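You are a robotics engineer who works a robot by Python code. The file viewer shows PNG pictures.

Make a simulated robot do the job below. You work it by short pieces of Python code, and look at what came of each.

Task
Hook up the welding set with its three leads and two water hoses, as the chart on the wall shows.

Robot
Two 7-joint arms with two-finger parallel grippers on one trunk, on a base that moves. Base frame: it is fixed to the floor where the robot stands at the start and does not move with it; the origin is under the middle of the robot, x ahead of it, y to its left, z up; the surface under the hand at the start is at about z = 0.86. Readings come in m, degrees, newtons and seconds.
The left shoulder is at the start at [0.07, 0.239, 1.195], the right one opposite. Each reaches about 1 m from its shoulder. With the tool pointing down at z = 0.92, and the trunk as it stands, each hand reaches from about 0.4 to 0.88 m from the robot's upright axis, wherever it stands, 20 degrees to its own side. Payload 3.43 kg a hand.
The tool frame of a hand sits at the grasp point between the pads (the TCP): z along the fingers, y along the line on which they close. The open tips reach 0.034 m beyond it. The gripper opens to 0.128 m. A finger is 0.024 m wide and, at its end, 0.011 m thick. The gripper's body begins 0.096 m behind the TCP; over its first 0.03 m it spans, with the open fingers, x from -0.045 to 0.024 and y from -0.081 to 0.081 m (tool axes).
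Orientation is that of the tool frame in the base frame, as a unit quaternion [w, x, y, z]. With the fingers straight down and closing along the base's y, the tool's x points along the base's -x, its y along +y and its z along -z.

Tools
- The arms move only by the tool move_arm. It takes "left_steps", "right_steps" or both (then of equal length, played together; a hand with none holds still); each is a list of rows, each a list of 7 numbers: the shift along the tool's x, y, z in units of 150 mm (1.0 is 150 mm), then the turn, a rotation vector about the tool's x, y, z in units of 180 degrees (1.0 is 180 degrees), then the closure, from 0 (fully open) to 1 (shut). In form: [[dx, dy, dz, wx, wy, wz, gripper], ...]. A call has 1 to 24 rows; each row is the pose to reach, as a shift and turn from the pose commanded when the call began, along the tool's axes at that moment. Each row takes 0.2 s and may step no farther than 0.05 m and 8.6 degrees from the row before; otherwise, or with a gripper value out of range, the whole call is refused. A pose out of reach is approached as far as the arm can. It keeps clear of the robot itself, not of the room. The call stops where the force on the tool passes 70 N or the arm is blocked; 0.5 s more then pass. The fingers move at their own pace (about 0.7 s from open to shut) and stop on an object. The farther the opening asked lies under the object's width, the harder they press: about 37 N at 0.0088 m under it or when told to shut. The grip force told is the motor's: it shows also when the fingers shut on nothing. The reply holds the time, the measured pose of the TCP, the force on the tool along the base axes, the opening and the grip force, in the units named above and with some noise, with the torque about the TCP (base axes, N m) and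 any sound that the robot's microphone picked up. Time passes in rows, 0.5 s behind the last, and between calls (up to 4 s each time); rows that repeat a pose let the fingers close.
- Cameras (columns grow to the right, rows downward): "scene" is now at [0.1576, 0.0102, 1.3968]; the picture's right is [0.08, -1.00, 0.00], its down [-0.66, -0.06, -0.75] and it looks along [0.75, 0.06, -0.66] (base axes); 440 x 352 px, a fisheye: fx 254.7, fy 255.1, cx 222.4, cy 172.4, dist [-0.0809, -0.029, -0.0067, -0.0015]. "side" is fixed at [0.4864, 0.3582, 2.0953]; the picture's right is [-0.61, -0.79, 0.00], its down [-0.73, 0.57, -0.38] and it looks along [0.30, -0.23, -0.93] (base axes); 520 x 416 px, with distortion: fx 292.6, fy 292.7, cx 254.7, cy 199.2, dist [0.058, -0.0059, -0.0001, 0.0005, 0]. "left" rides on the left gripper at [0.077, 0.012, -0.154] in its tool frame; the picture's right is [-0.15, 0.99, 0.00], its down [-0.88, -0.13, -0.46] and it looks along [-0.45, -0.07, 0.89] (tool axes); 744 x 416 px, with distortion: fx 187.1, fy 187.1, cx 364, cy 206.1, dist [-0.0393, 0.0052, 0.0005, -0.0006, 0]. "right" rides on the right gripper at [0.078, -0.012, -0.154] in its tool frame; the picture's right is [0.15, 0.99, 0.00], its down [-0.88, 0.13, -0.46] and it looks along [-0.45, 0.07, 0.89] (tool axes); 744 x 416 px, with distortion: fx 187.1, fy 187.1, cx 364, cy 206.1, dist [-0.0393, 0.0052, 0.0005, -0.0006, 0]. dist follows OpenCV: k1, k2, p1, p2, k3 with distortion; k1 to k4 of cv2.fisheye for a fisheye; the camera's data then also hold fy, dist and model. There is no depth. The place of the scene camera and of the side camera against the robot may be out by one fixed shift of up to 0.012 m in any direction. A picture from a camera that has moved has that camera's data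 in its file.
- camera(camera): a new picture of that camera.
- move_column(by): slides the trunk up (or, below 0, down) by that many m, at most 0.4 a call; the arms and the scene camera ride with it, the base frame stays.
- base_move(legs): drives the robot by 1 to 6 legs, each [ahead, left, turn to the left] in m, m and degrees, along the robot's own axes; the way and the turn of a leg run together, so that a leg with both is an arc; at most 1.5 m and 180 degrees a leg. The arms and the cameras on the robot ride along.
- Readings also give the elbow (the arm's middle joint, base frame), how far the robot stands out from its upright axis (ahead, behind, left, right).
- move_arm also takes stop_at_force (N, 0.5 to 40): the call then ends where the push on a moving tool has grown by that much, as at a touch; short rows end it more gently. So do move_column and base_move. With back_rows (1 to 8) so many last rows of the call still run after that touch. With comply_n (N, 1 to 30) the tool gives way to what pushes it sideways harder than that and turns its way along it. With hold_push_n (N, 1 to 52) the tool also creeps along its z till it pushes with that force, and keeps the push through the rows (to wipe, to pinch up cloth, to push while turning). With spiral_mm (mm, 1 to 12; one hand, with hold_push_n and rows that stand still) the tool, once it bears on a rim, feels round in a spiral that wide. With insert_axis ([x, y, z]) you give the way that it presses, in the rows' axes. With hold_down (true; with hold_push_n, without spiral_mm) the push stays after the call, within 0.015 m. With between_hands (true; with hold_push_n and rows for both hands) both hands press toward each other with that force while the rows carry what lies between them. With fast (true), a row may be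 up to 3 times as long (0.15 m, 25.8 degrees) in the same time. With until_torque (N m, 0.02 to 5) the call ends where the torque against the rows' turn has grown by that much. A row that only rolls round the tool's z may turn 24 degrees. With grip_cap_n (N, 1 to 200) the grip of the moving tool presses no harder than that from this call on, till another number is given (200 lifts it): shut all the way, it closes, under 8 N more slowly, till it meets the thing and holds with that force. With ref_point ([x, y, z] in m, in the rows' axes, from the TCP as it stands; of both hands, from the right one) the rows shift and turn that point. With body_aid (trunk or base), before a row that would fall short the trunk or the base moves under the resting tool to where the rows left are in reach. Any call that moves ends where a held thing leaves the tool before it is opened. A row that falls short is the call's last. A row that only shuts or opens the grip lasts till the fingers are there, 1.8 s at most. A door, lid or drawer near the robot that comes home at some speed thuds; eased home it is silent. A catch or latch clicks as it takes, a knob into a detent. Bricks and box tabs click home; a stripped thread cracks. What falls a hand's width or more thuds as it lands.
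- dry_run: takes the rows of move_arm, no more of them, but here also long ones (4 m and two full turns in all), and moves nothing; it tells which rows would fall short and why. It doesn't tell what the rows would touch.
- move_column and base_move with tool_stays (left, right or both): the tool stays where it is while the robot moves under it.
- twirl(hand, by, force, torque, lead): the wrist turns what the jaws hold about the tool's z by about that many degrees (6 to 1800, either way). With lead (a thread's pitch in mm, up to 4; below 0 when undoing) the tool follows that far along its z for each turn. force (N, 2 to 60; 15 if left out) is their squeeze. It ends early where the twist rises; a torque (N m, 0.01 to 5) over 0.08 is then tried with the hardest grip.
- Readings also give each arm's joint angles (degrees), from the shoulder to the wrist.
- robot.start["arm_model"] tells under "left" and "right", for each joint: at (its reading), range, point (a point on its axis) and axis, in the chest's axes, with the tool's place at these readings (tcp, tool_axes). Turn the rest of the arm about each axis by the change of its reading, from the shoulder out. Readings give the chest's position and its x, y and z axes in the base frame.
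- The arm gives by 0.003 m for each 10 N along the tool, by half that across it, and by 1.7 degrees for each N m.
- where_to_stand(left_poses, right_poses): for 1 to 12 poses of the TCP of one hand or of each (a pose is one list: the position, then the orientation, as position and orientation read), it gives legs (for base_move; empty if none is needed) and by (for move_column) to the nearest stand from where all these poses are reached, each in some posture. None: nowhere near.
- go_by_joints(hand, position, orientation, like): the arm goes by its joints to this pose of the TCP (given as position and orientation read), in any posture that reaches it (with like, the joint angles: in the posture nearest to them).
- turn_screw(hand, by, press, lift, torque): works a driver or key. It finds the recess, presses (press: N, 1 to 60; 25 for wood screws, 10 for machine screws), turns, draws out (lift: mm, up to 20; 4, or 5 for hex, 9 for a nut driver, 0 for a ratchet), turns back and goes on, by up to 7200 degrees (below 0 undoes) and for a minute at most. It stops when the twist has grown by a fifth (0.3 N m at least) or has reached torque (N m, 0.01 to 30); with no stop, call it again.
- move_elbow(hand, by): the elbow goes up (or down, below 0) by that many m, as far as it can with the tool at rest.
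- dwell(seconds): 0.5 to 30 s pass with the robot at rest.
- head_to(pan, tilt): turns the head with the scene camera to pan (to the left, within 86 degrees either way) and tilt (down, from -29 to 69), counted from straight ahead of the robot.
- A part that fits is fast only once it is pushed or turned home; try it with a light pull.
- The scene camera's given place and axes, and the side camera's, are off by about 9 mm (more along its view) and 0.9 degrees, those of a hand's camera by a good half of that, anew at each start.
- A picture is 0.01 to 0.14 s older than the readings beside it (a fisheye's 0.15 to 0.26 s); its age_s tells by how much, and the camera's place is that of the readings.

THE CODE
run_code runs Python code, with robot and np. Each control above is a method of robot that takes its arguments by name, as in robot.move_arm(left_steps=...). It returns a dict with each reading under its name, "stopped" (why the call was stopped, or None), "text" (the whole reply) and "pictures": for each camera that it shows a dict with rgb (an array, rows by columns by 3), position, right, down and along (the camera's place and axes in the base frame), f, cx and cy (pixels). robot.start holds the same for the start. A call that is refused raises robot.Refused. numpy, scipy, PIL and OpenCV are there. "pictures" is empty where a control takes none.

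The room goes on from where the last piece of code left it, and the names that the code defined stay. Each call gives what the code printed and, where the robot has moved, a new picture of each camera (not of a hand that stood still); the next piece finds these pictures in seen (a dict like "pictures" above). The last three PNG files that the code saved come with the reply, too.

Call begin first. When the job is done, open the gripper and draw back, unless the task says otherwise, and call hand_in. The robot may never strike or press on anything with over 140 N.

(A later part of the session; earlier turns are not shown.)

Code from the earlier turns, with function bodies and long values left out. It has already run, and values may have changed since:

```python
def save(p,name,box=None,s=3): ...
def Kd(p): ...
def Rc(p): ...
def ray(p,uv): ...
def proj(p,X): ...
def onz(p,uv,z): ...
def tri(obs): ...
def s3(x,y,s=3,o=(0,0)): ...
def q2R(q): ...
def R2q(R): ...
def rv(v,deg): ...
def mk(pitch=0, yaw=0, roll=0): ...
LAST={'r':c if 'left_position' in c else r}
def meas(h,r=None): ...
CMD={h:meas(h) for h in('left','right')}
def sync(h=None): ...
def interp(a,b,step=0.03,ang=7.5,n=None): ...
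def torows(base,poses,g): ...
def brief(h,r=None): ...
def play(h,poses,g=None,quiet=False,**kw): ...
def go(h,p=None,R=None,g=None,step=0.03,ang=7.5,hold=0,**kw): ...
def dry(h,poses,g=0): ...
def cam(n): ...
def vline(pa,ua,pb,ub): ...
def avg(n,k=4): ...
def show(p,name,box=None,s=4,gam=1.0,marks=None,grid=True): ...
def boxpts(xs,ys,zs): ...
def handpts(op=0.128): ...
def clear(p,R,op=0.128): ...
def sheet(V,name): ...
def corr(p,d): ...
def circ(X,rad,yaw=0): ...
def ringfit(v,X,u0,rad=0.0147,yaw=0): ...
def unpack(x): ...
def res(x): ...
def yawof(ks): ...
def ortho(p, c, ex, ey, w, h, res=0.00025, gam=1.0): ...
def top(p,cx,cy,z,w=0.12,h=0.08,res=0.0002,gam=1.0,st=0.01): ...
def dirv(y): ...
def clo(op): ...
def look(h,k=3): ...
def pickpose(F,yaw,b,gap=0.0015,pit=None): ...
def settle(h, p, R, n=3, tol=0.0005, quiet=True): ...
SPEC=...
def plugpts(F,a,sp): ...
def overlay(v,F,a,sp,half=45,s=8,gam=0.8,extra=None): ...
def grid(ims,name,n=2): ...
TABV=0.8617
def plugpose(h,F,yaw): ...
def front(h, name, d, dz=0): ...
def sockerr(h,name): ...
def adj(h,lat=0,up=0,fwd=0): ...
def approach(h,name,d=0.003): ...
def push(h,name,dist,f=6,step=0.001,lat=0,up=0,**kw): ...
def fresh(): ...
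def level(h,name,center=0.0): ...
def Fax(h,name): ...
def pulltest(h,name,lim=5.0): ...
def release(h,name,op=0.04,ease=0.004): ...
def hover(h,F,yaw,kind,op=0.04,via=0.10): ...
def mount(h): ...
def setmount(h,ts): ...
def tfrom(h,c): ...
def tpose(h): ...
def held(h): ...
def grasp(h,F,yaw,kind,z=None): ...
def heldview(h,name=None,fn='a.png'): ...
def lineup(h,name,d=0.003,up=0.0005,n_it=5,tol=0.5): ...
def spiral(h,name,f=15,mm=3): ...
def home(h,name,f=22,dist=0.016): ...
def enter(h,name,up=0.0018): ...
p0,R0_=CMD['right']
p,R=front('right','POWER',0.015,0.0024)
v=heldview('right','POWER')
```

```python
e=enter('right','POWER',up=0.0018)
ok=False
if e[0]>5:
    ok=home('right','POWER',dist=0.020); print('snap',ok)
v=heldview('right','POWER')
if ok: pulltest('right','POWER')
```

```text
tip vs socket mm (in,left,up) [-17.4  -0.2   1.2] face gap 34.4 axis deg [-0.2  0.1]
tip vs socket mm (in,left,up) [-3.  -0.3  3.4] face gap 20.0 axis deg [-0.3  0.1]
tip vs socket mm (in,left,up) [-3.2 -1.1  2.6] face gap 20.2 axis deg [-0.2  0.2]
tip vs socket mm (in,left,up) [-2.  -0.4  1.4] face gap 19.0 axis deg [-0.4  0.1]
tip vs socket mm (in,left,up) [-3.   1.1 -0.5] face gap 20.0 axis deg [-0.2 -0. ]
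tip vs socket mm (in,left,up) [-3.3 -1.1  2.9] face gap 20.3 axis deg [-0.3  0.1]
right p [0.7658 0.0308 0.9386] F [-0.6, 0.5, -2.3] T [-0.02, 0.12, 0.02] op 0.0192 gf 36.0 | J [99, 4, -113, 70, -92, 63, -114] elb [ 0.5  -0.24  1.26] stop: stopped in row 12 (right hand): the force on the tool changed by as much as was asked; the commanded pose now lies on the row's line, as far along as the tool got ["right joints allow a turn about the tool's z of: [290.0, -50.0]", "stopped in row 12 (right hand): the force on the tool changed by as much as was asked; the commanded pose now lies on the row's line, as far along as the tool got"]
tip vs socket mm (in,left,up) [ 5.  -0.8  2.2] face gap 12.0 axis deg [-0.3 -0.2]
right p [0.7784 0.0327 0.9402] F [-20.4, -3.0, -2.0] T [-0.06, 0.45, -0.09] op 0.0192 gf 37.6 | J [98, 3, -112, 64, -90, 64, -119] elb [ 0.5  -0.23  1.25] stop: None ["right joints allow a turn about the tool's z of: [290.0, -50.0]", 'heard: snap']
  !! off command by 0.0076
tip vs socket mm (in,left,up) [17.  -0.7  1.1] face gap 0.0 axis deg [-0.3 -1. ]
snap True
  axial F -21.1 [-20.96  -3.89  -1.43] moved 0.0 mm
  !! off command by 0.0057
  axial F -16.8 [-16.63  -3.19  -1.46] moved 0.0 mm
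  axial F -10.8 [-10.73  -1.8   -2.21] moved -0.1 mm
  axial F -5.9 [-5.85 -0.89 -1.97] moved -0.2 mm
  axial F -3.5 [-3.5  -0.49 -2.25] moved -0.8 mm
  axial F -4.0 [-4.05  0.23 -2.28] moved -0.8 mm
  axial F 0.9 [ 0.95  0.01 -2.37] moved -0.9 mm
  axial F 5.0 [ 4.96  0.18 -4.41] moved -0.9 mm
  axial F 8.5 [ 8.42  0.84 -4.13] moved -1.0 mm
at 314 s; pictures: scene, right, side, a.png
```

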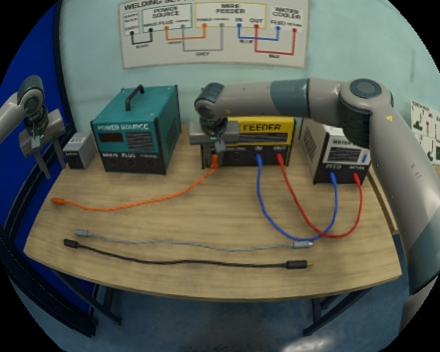

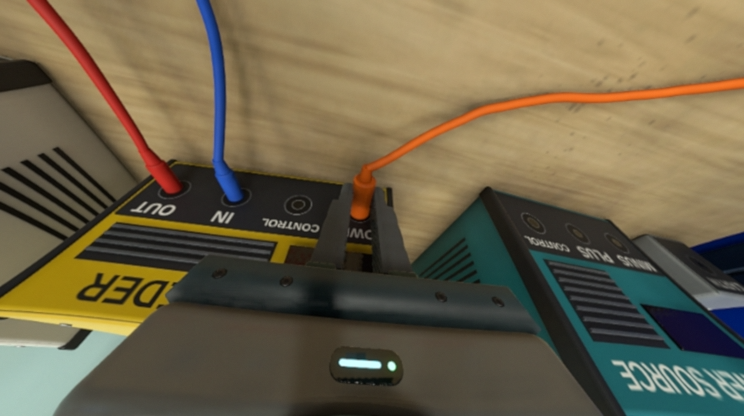

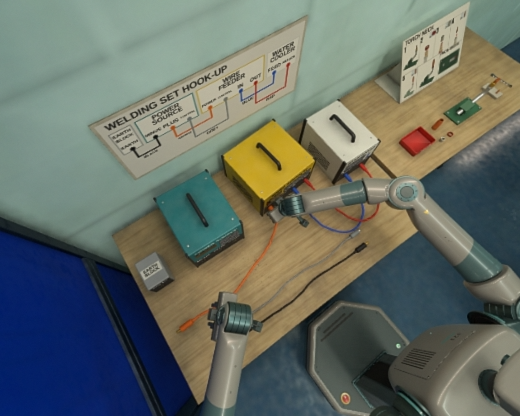

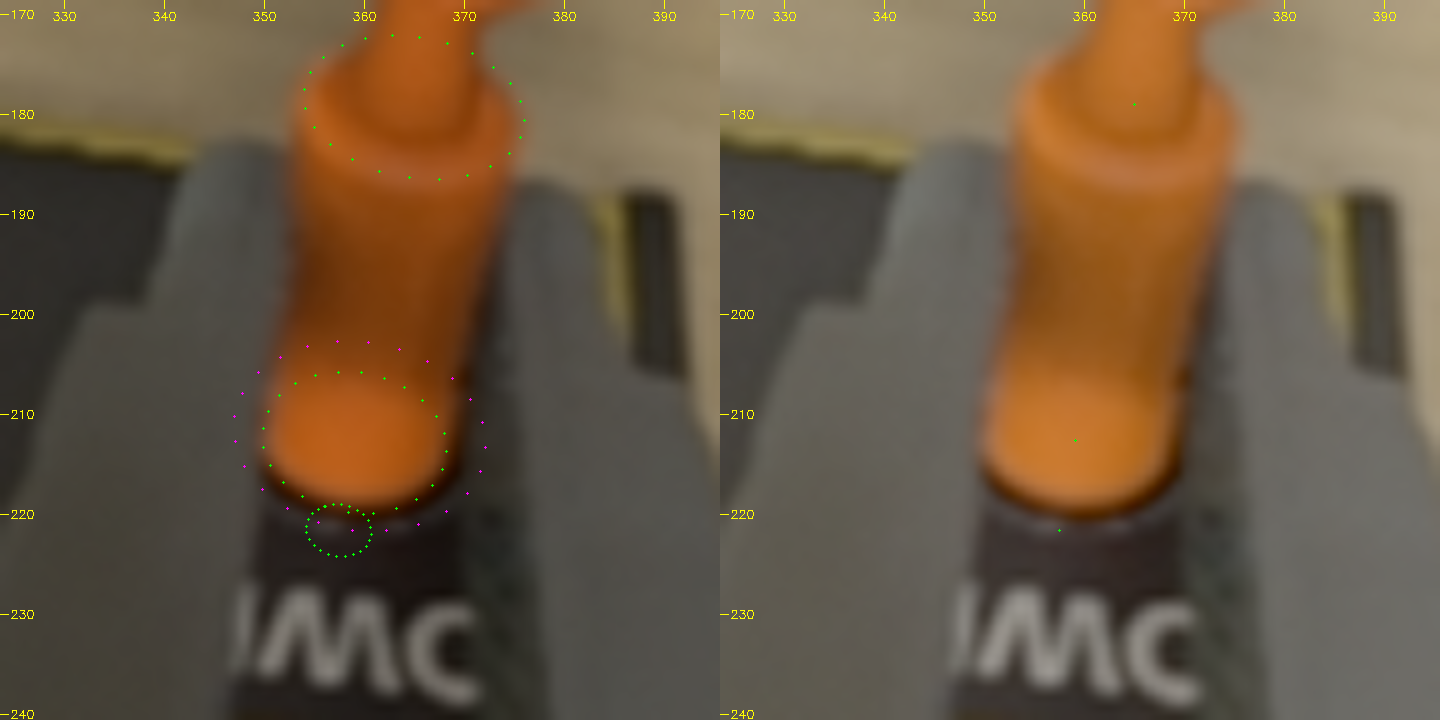

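```python
release('right','POWER',op=0.042,ease=0.003)
go('right',[0.58,-0.20,1.08],mk(20,0))
go('left',[0.62,0.53,1.00],mk(15,70),hold=2)
v=look('left'); grid([top(v,0.56,0.50,TABV+0.0107,0.36,0.28,0.0003,st=0.02)],'a.png',1)
```

```text
F before opening [1.5, 0.7, -4.7]
right p [0.7318 0.0297 1.0129] F [1.4, 0.4, -0.4] T [-0.03, 0.03, 0.02] op 0.0421 gf 0.1 | J [106, 8, -110, 79, -90, 68, -110] elb [ 0.48 -0.27  1.3 ] stop: None ["right joints allow a turn about the tool's z of: [280.0, -60.0]"]
right p [ 0.5805 -0.2017  1.0809] F [0.2, -0.4, 0.0] T [0.0, -0.02, 0.03] op 0.0421 gf 0.1 | J [121, 43, -112, 121, -91, 73, -103] elb [ 0.36 -0.51  1.36] stop: None ["right joints allow a turn about the tool's z of: [270.0, -60.0]"]
left p [0.6194 0.529  1.0023] F [0.4, 0.2, -0.1] T [-0.05, -0.03, 0.0] op 0.0451 gf 0.1 | J [98, 64, -96, 94, 78, -93, 100] elb [0.29 0.61 1.23] stop: None ["left joints allow a turn about the tool's z of: [270.0, -70.0]"]
at 324 s; pictures: scene, right, left, side, a.png
```

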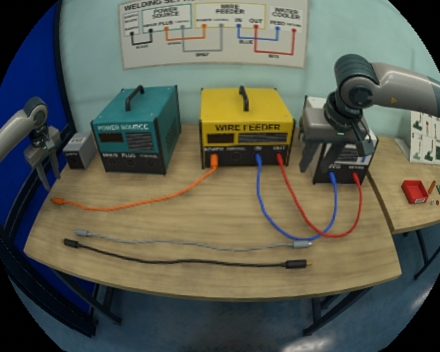

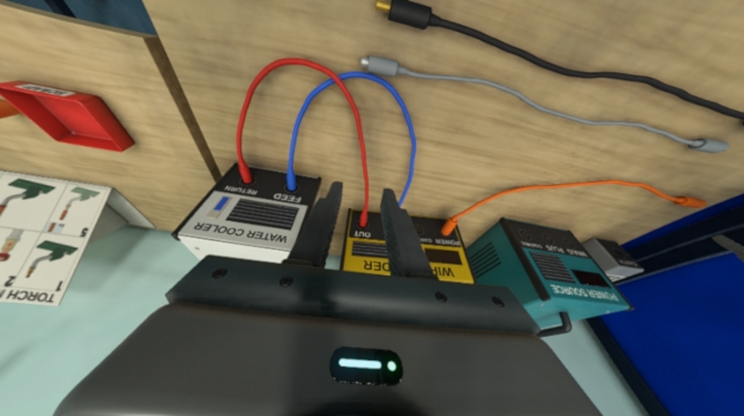

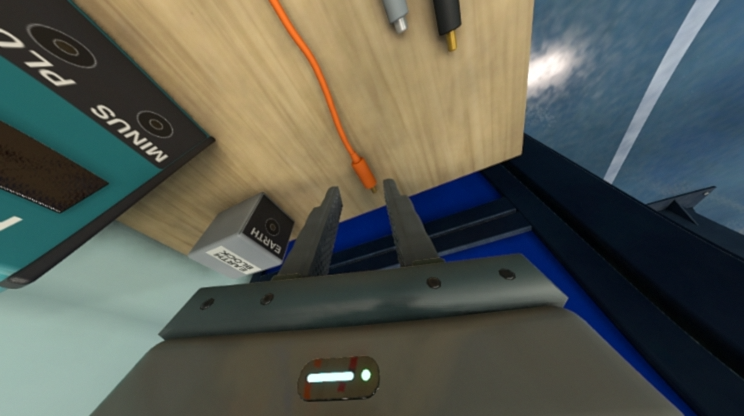

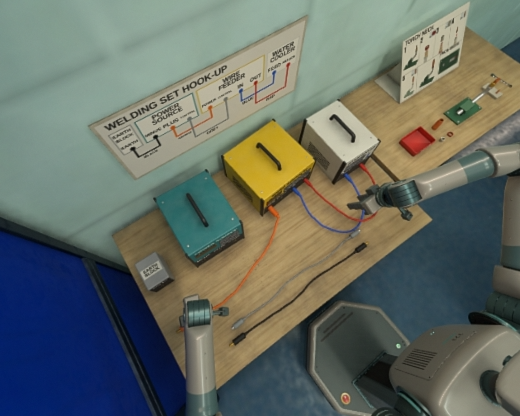

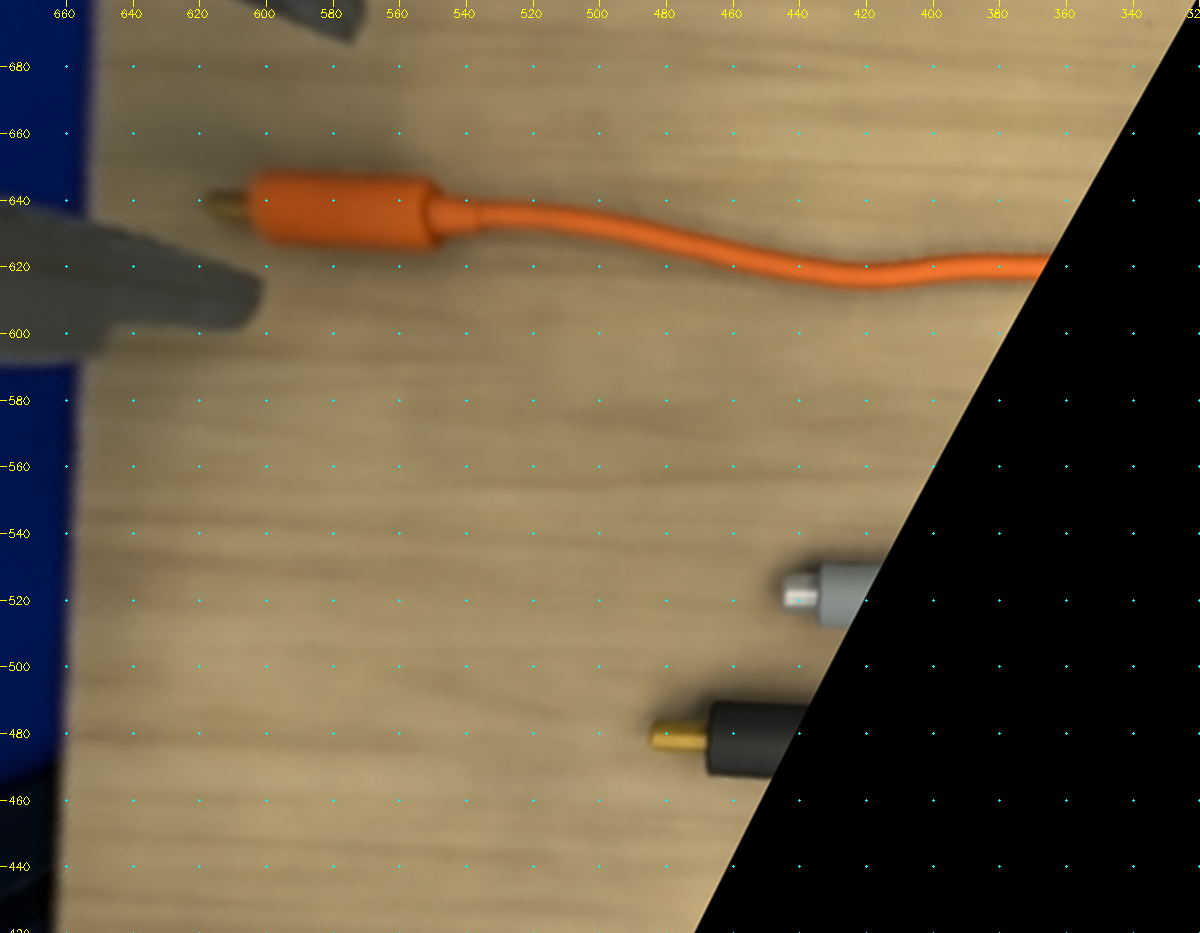

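```python
v=hover('left',[0.638,0.600],88,'lead',op=0.042,via=0.07)
```

```text
clear [0.1048 0.079  0.3534 0.6952 0.1516]
left p [0.6364 0.5646 0.9687] F [0.3, 0.5, -1.2] T [0.01, -0.01, -0.02] op 0.0424 gf 0.0 | J [96, 60, -100, 86, 75, -93, 114] elb [0.31 0.59 1.22] stop: None ["left joints allow a turn about the tool's z of: [280.0, -60.0]"]
left p [0.636  0.5638 0.9279] F [-0.3, -0.7, -0.5] T [-0.02, -0.04, 0.0] op 0.0424 gf 0.0 | J [92, 60, -101, 85, 73, -89, 115] elb [0.31 0.59 1.2 ] stop: None ["left joints allow a turn about the tool's z of: [280.0, -60.0]"]
at 326 s; pictures: scene, left, side, a.png
```

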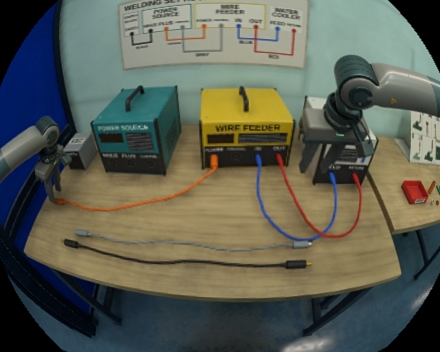

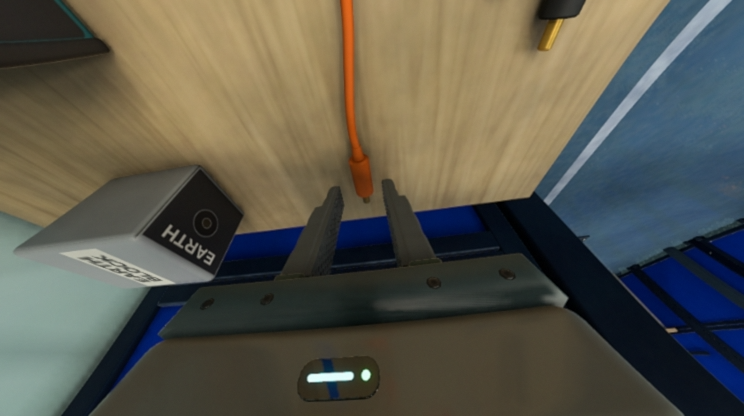

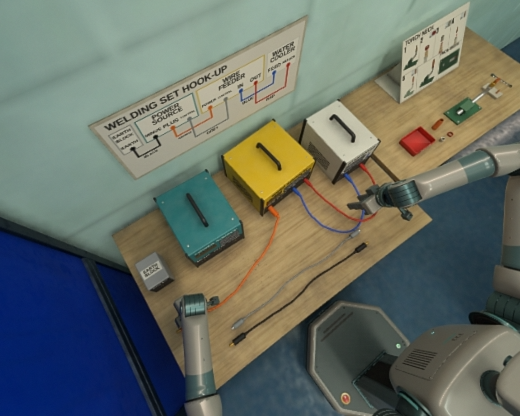

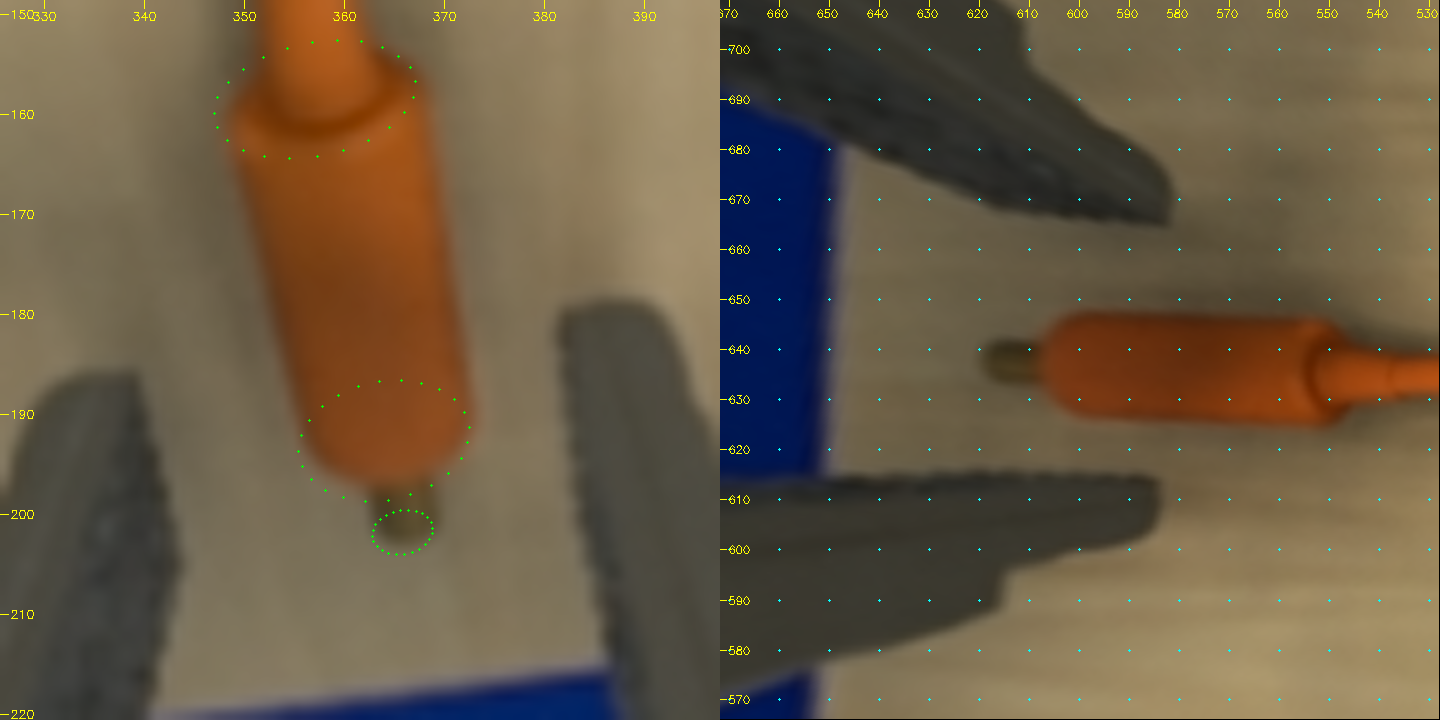

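```python
grasp('left',[0.6372,0.5995],88,'lead')
p0,R0_=CMD['left']
go('left',p0+[0.0,-0.02,0.04],step=0.012,quiet=True)
go('left',*plugpose('left',[0.68,0.49,0.93],60),step=0.014,ang=6)
go('left',*plugpose('left',[0.725,0.38,0.925],25),step=0.014,ang=6)
p,R=front('left','PLUS',0.015,0.0015); print(clear(p,R,0.02))
go('left',p,R,step=0.012,ang=6,hold=3)
sockerr('left','PLUS'); v=heldview('left','PLUS')
```

```text
!! off command by 0.0046
left p [0.6356 0.5617 0.8987] F [-1.3, -0.4, -0.2] T [0.01, 0.03, -0.03] op 0.0195 gf 36.6 | J [89, 59, -101, 84, 72, -86, 116] elb [0.32 0.59 1.19] stop: None ["left joints allow a turn about the tool's z of: [290.0, -60.0]"]
  !! off command by 0.0046
in hand [-0.0264  0.      0.0372] [-0.9378  0.      0.3472]
  !! off command by 0.004
left p [0.6602 0.4551 0.958 ] F [0.0, 0.2, -1.1] T [0.03, -0.05, -0.05] op 0.0195 gf 37.5 | J [94, 55, -100, 96, 71, -88, 102] elb [0.34 0.57 1.22] stop: None ["left joints allow a turn about the tool's z of: [270.0, -70.0]"]
left p [0.6899 0.3615 0.9532] F [-0.1, -0.1, -1.7] T [0.02, -0.01, -0.03] op 0.0195 gf 37.1 | J [94, 51, -100, 100, 70, -78, 77] elb [0.37 0.55 1.22] stop: None ["left joints allow a turn about the tool's z of: [250.0, -100.0]"]
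[0.1803 0.0486 0.1802 0.5234 0.3356 0.0433]
left p [0.7173 0.3112 0.9403] F [0.4, -0.9, -0.4] T [0.01, -0.05, 0.03] op 0.0194 gf 37.5 | J [91, 48, -98, 96, 75, -68, 47] elb [0.38 0.54 1.21] stop: None ["left joints allow a turn about the tool's z of: [220.0, -130.0]"]
tip vs socket mm (in,left,up) [-14.9  -2.9   5.7] face gap 31.9 axis deg [-0.1  0.4]
at 338 s; pictures: scene, left, side, a.png
```

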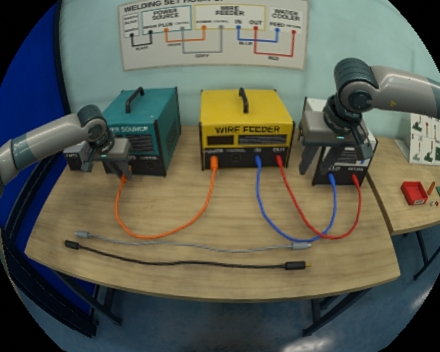

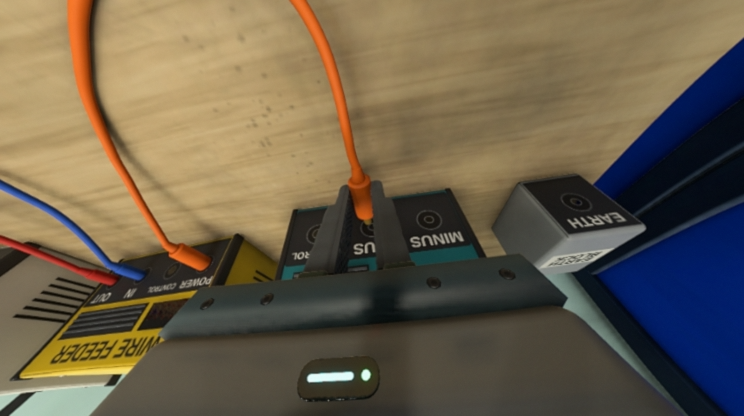

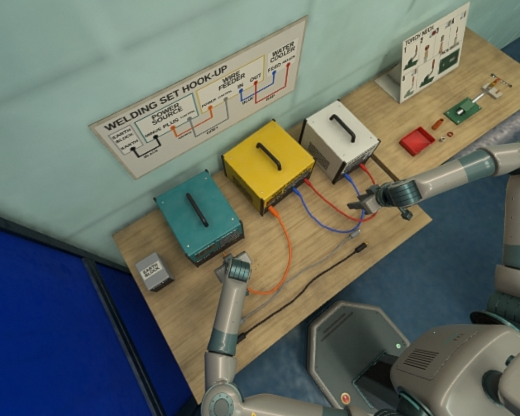

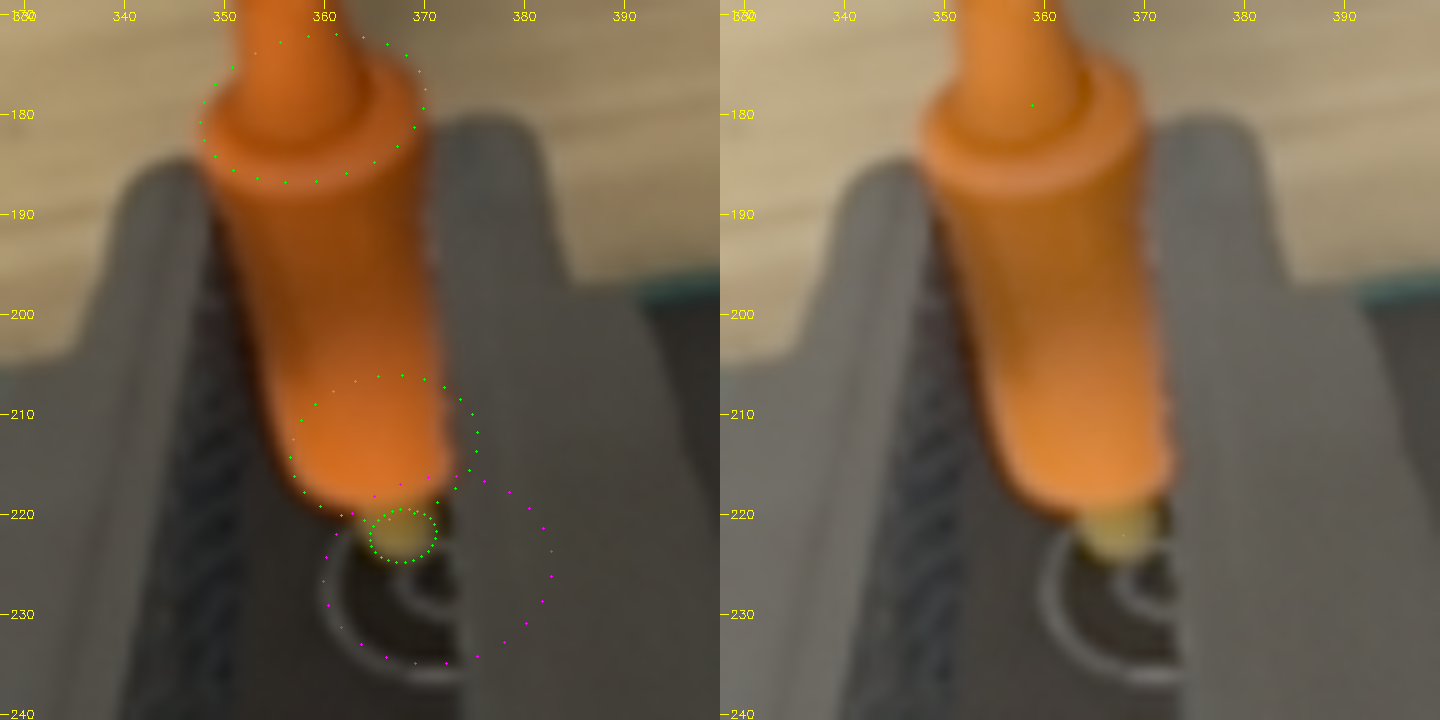

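```python
adj('left',lat=-0.0006)
e=enter('left','PLUS',up=0.002)
ok=False
if e[0]>4:
    ok=home('left','PLUS',dist=0.020); print('snap',ok)
v=heldview('left','PLUS')
if ok: pulltest('left','PLUS')
```

```text
tip vs socket mm (in,left,up) [-14.9  -3.5   5.7] face gap 31.9 axis deg [-0.1  0.4]
tip vs socket mm (in,left,up) [-4.  -0.5  0.6] face gap 21.0 axis deg [-0.2  0.4]
tip vs socket mm (in,left,up) [-2.8  1.   3. ] face gap 19.8 axis deg [-0.1  0.4]
  !! off command by 0.0042
tip vs socket mm (in,left,up) [-3.8 -1.6  1.3] face gap 20.8 axis deg [-0.1  0.4]
tip vs socket mm (in,left,up) [-4.4  0.8  1.5] face gap 21.4 axis deg [-0.1  0.3]
tip vs socket mm (in,left,up) [-2.2  0.6  2.7] face gap 19.2 axis deg [-0.2  0.4]
left p [0.7384 0.3126 0.9397] F [-0.2, 0.0, 0.0] T [-0.03, -0.06, -0.02] op 0.0192 gf 37.1 | J [90, 46, -98, 90, 76, -68, 44] elb [0.39 0.53 1.21] stop: stopped in row 11 (left hand): the force on the tool changed by as much as was asked; the commanded pose now lies on the row's line, as far along as the tool got ["left joints allow a turn about the tool's z of: [210.0, -130.0]", "stopped in row 11 (left hand): the force on the tool changed by as much as was asked; the commanded pose now lies on the row's line, as far along as the tool got"]
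tip vs socket mm (in,left,up) [ 6.  -0.4  0.9] face gap 11.0 axis deg [-0.2 -0.1]
left p [0.7496 0.3128 0.9393] F [-4.9, 0.3, 2.3] T [0.01, 0.01, 0.01] op 0.0192 gf 37.3 | J [90, 45, -97, 87, 77, -68, 41] elb [0.4  0.52 1.2 ] stop: stopped in row 20 (left hand): the force on the tool changed by as much as was asked; the commanded pose now lies on the row's line, as far along as the tool got ["left joints allow a turn about the tool's z of: [210.0, -130.0]", 'heard: snap', "stopped in row 20 (left hand): the force on the tool changed by as much as was asked; the commanded pose now lies on the row's line, as far along as the tool got"]
tip vs socket mm (in,left,up) [16.2 -0.2  2.1] face gap 0.8 axis deg [-0.5 -0.6]
snap True
  axial F -4.4 [-4.47 -0.3   1.78] moved -0.1 mm
  axial F -2.1 [-2.19 -1.12  1.2 ] moved -0.7 mm
  axial F -0.6 [-0.58 -0.19  0.58] moved -0.7 mm
  axial F 2.4 [ 2.38 -1.09  0.26] moved -0.8 mm
  axial F 5.4 [ 5.35 -0.78 -0.01] moved -0.9 mm
at 355 s; pictures: scene, left, side, a.png
```

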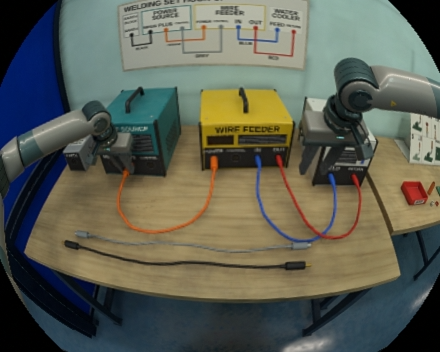

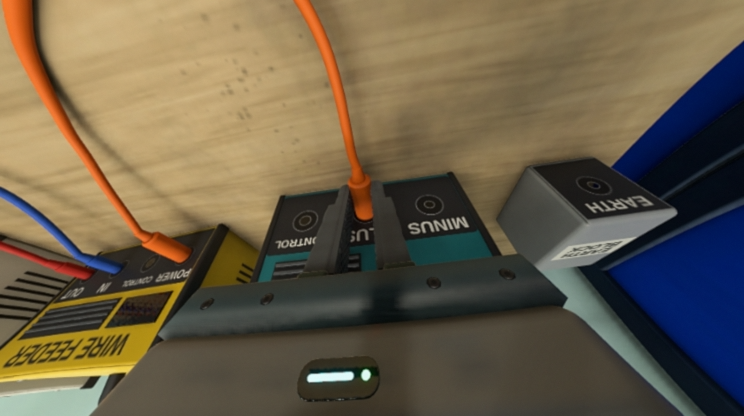

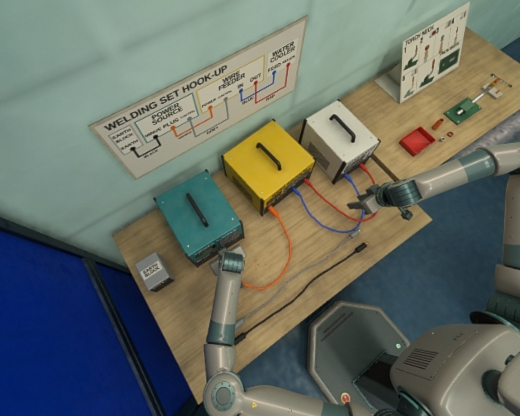

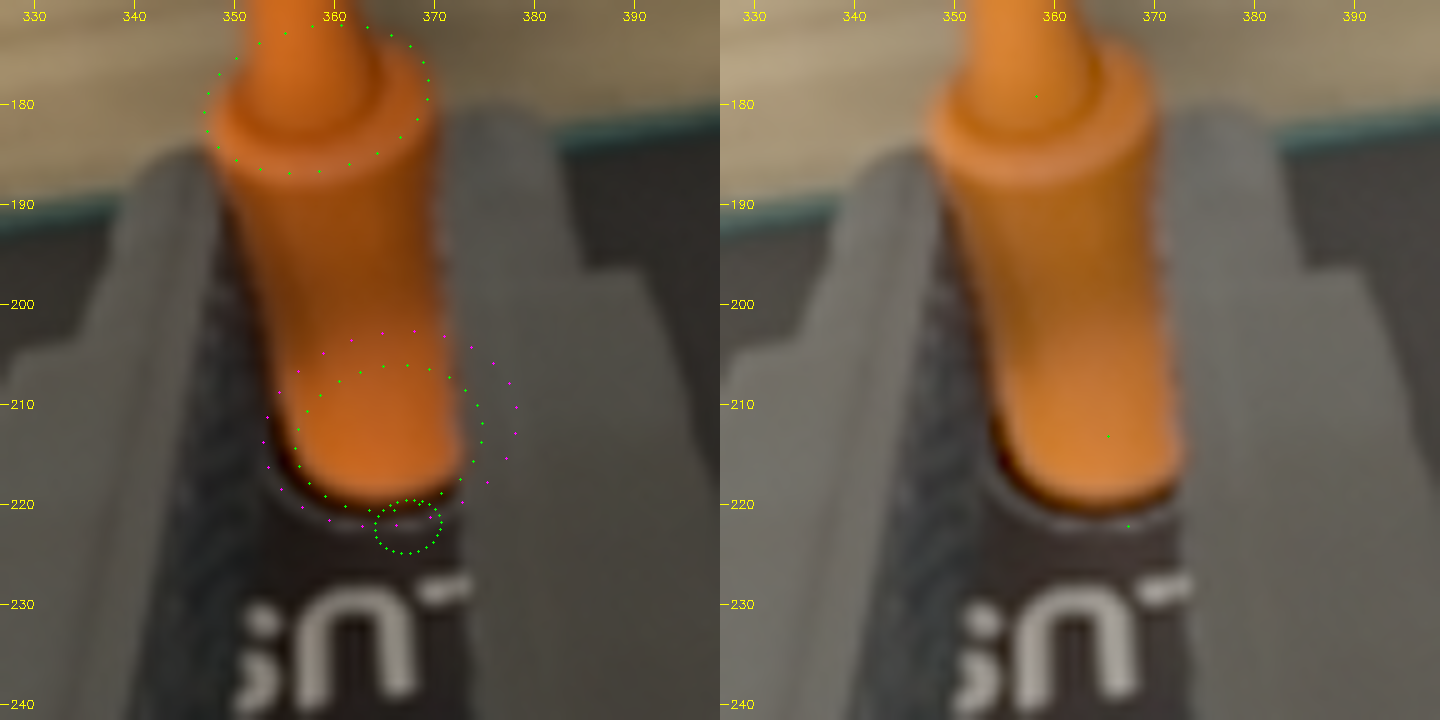

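```python
release('left','PLUS',op=0.042,ease=0.002)
go('left',[0.62,0.41,0.97],mk(22,10),hold=2)
v=look('left'); grid([top(v,0.505,0.42,TABV+0.0095,0.16,0.12,0.00015)],'a.png',1)
```

```text
F before opening [1.4, -1.0, -0.8]
left p [0.7046 0.3162 1.0107] F [-0.3, 0.2, -0.2] T [0.01, -0.04, 0.0] op 0.042 gf 0.1 | J [95, 50, -94, 98, 78, -75, 46] elb [0.37 0.55 1.23] stop: None ["left joints allow a turn about the tool's z of: [220.0, -130.0]"]
left p [0.6194 0.4078 0.9695] F [-0.3, -0.8, 0.1] T [-0.02, -0.01, -0.02] op 0.042 gf 0.0 | J [95, 66, -98, 113, 71, -74, 60] elb [0.28 0.62 1.22] stop: None ["left joints allow a turn about the tool's z of: [230.0, -110.0]"]
at 362 s; pictures: scene, left, side, a.png
```

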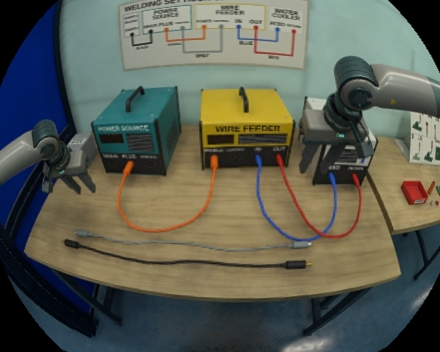

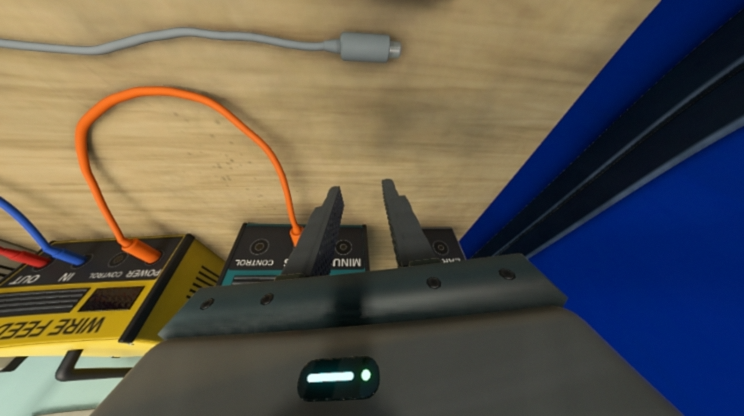

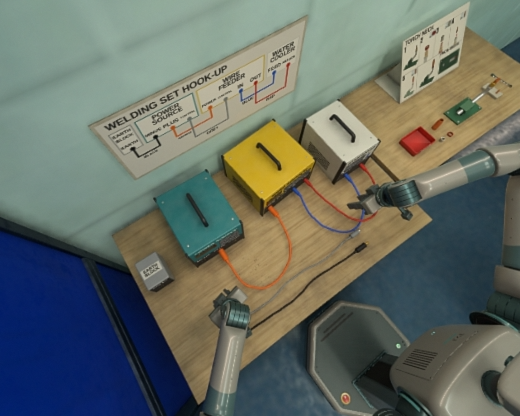

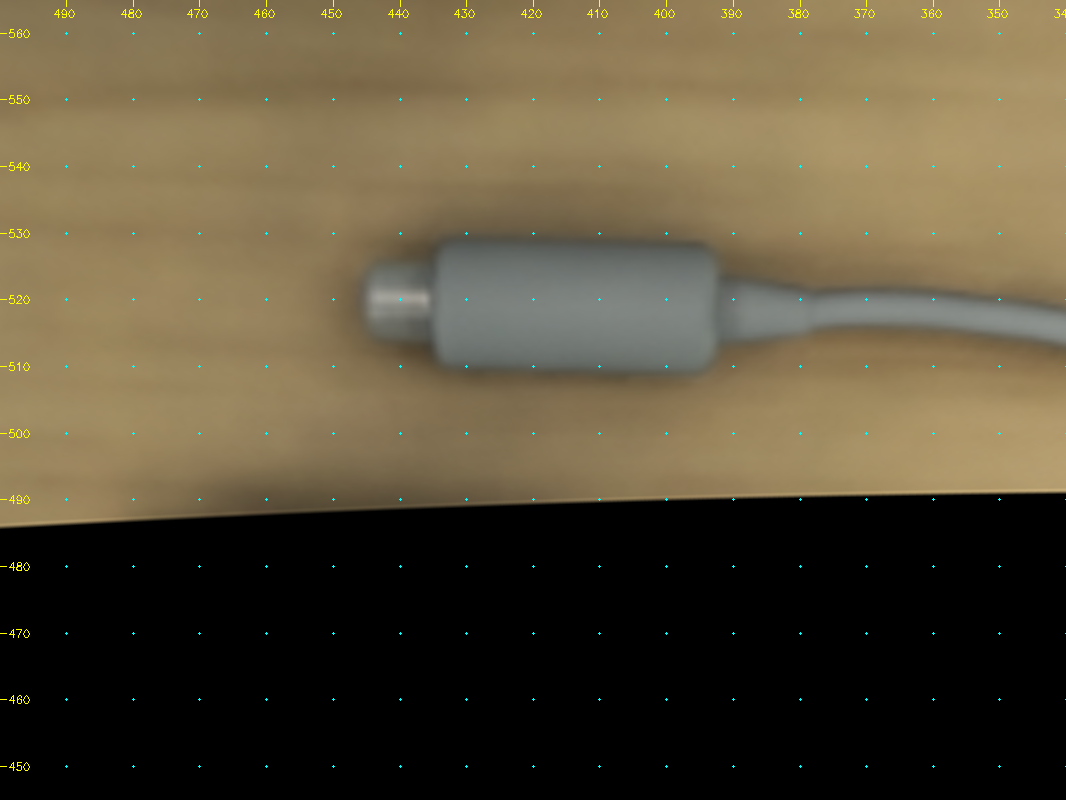

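```python
SPEC['ctrl']=dict(r=0.0095,L=0.042,pr=0.0058,pl=0.0105,b=0.021)
sync('left')
v=hover('left',[0.5207,0.4345],89,'ctrl',op=0.031,via=0.07)
```

```text
clear [0.2497 0.1847 0.3038 0.5582 0.3148]
left p [0.5197 0.4023 0.9685] F [-0.2, -0.1, 0.0] T [0.02, -0.01, -0.01] op 0.0314 gf 0.1 | J [92, 60, -95, 119, 78, -104, 147] elb [0.32 0.59 1.21] stop: None ["left joints allow a turn about the tool's z of: [320.0, -20.0]"]
left p [0.5191 0.4032 0.9288] F [0.1, -0.1, 0.0] T [0.01, 0.03, -0.02] op 0.0314 gf 0.1 | J [87, 59, -97, 118, 74, -100, 148] elb [0.32 0.59 1.2 ] stop: None ["left joints allow a turn about the tool's z of: [320.0, -20.0]"]
at 366 s; pictures: scene, left, side, a.png
```

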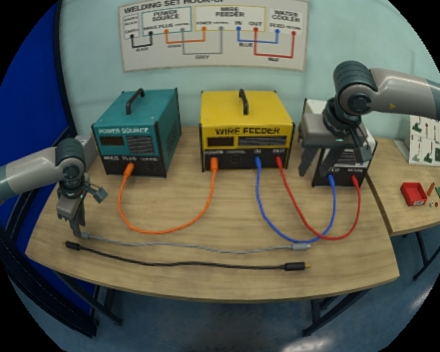

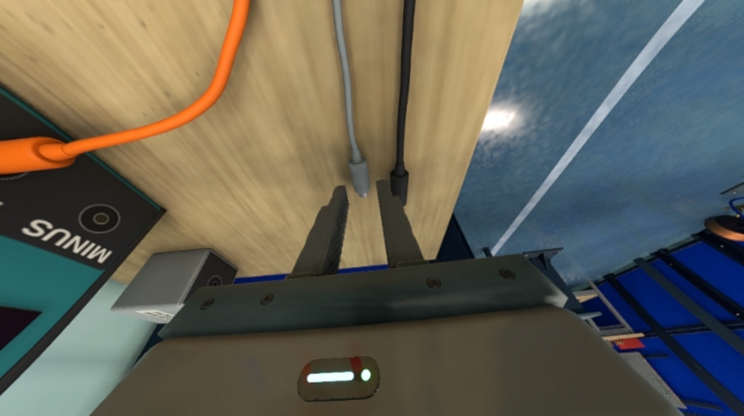

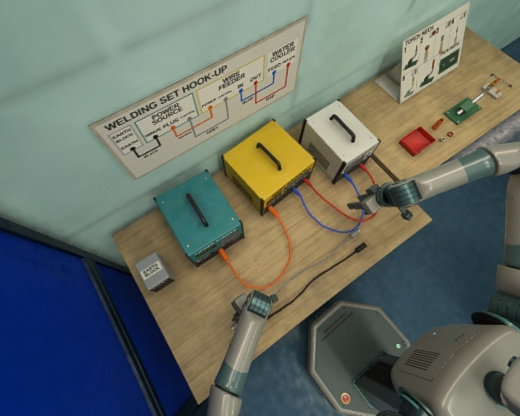

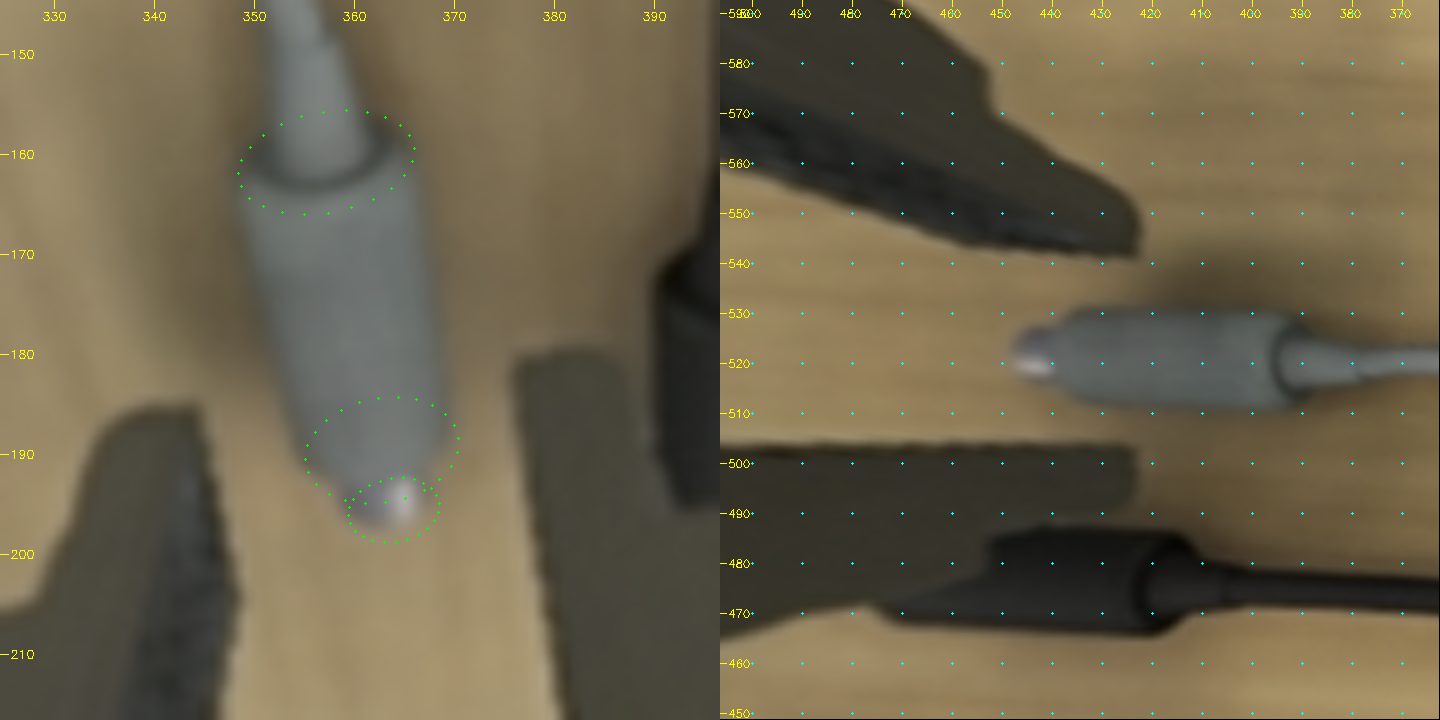

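```python
grasp('left',[0.5215,0.4337],89,'ctrl')
p0,R0_=CMD['left']
go('left',p0+[0.005,0.005,0.03],step=0.01,quiet=True)
go('left',p0+[0.02,0.06,0.035],step=0.012)
if LAST['r']['left_elbow'][1]<0.625: go('left',p0+[0.035,0.115,0.035],step=0.012)
print(LAST['r']['stands out'])
```

```text
left p [0.5197 0.4034 0.8961] F [0.2, -0.1, 0.0] T [-0.02, -0.04, 0.01] op 0.0171 gf 36.6 | J [84, 59, -98, 117, 71, -97, 149] elb [0.32 0.59 1.18] stop: None ["left joints allow a turn about the tool's z of: [320.0, -20.0]"]
in hand [-0.0197  0.      0.0357] [-0.9384  0.      0.3455]
left p [0.539  0.4619 0.9304] F [0.6, -0.2, -0.1] T [0.01, 0.0, -0.01] op 0.0171 gf 37.1 | J [87, 64, -96, 112, 72, -98, 138] elb [0.29 0.61 1.2 ] stop: None ["left joints allow a turn about the tool's z of: [310.0, -30.0]"]
left p [0.5543 0.5191 0.9306] F [0.5, -0.3, -0.7] T [0.0, -0.02, -0.02] op 0.0171 gf 37.1 | J [87, 67, -95, 105, 71, -95, 128] elb [0.27 0.62 1.2 ] stop: None ["left joints allow a turn about the tool's z of: [300.0, -40.0]"]
[0.619, 0.299, 0.696, 0.587]
at 376 s; pictures: scene, left, side
```

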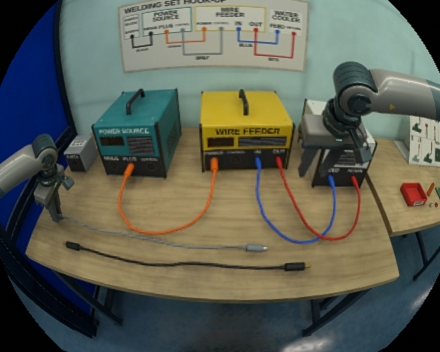

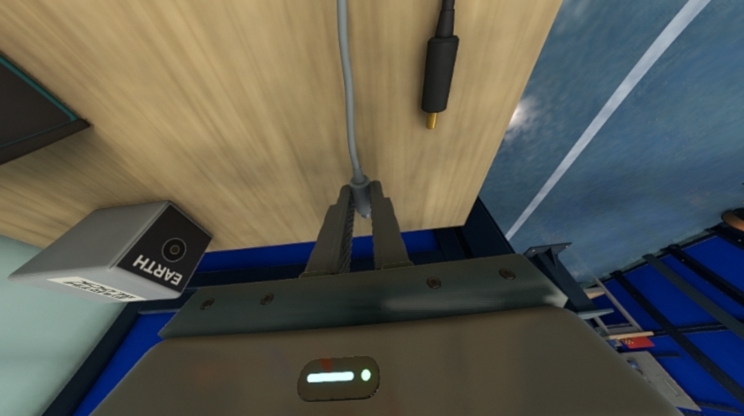

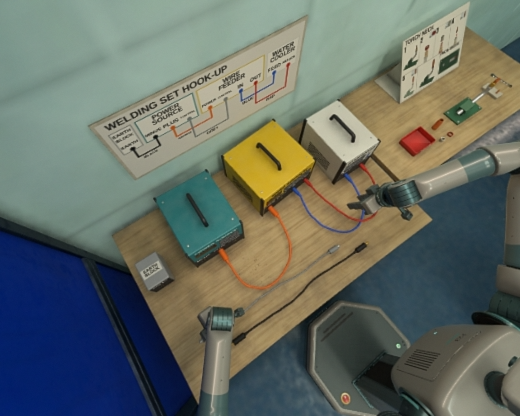

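```python
go('left',*plugpose('left',[0.61,0.49,1.02],75),step=0.015,ang=6)
go('left',*plugpose('left',[0.69,0.35,1.05],40),step=0.015,ang=6)
go('left',*plugpose('left',[0.735,0.25,1.00],5),step=0.015,ang=6)
p,R=front('left','CTRL',0.015,0.0015); print(clear(p,R,0.02))
go('left',p,R,step=0.012,ang=6,hold=3)
sockerr('left','CTRL'); v=heldview('left','CTRL')
```

```text
left p [0.6018 0.4632 1.0479] F [-0.2, -0.7, 0.0] T [0.04, -0.03, 0.01] op 0.0171 gf 36.5 | J [98, 60, -91, 104, 76, -104, 117] elb [0.32 0.59 1.24] stop: None ["left joints allow a turn about the tool's z of: [290.0, -50.0]"]
left p [0.6657 0.3307 1.078 ] F [-0.1, -0.3, 0.1] T [0.01, 0.0, -0.01] op 0.0171 gf 36.7 | J [99, 47, -90, 102, 77, -97, 93] elb [0.38 0.53 1.26] stop: None ["left joints allow a turn about the tool's z of: [260.0, -80.0]"]
left p [0.7031 0.2499 1.0279] F [-0.1, 0.0, -0.1] T [0.01, 0.0, 0.02] op 0.0171 gf 37.2 | J [95, 43, -91, 100, 76, -82, 63] elb [0.4  0.51 1.24] stop: None ["left joints allow a turn about the tool's z of: [230.0, -110.0]"]
[0.2359 0.0402 0.118  0.4507 0.4083 0.0441]
left p [0.7254 0.2419 0.9407] F [0.8, -0.6, -0.4] T [0.04, 0.02, 0.01] op 0.0171 gf 36.6 | J [87, 41, -93, 95, 71, -73, 53] elb [0.42 0.5  1.2 ] stop: None ["left joints allow a turn about the tool's z of: [230.0, -120.0]"]
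tip vs socket mm (in,left,up) [-15.7   1.9   3.3] face gap 26.2 axis deg [0.3 0.3]
at 385 s; pictures: scene, left, side, a.png
```

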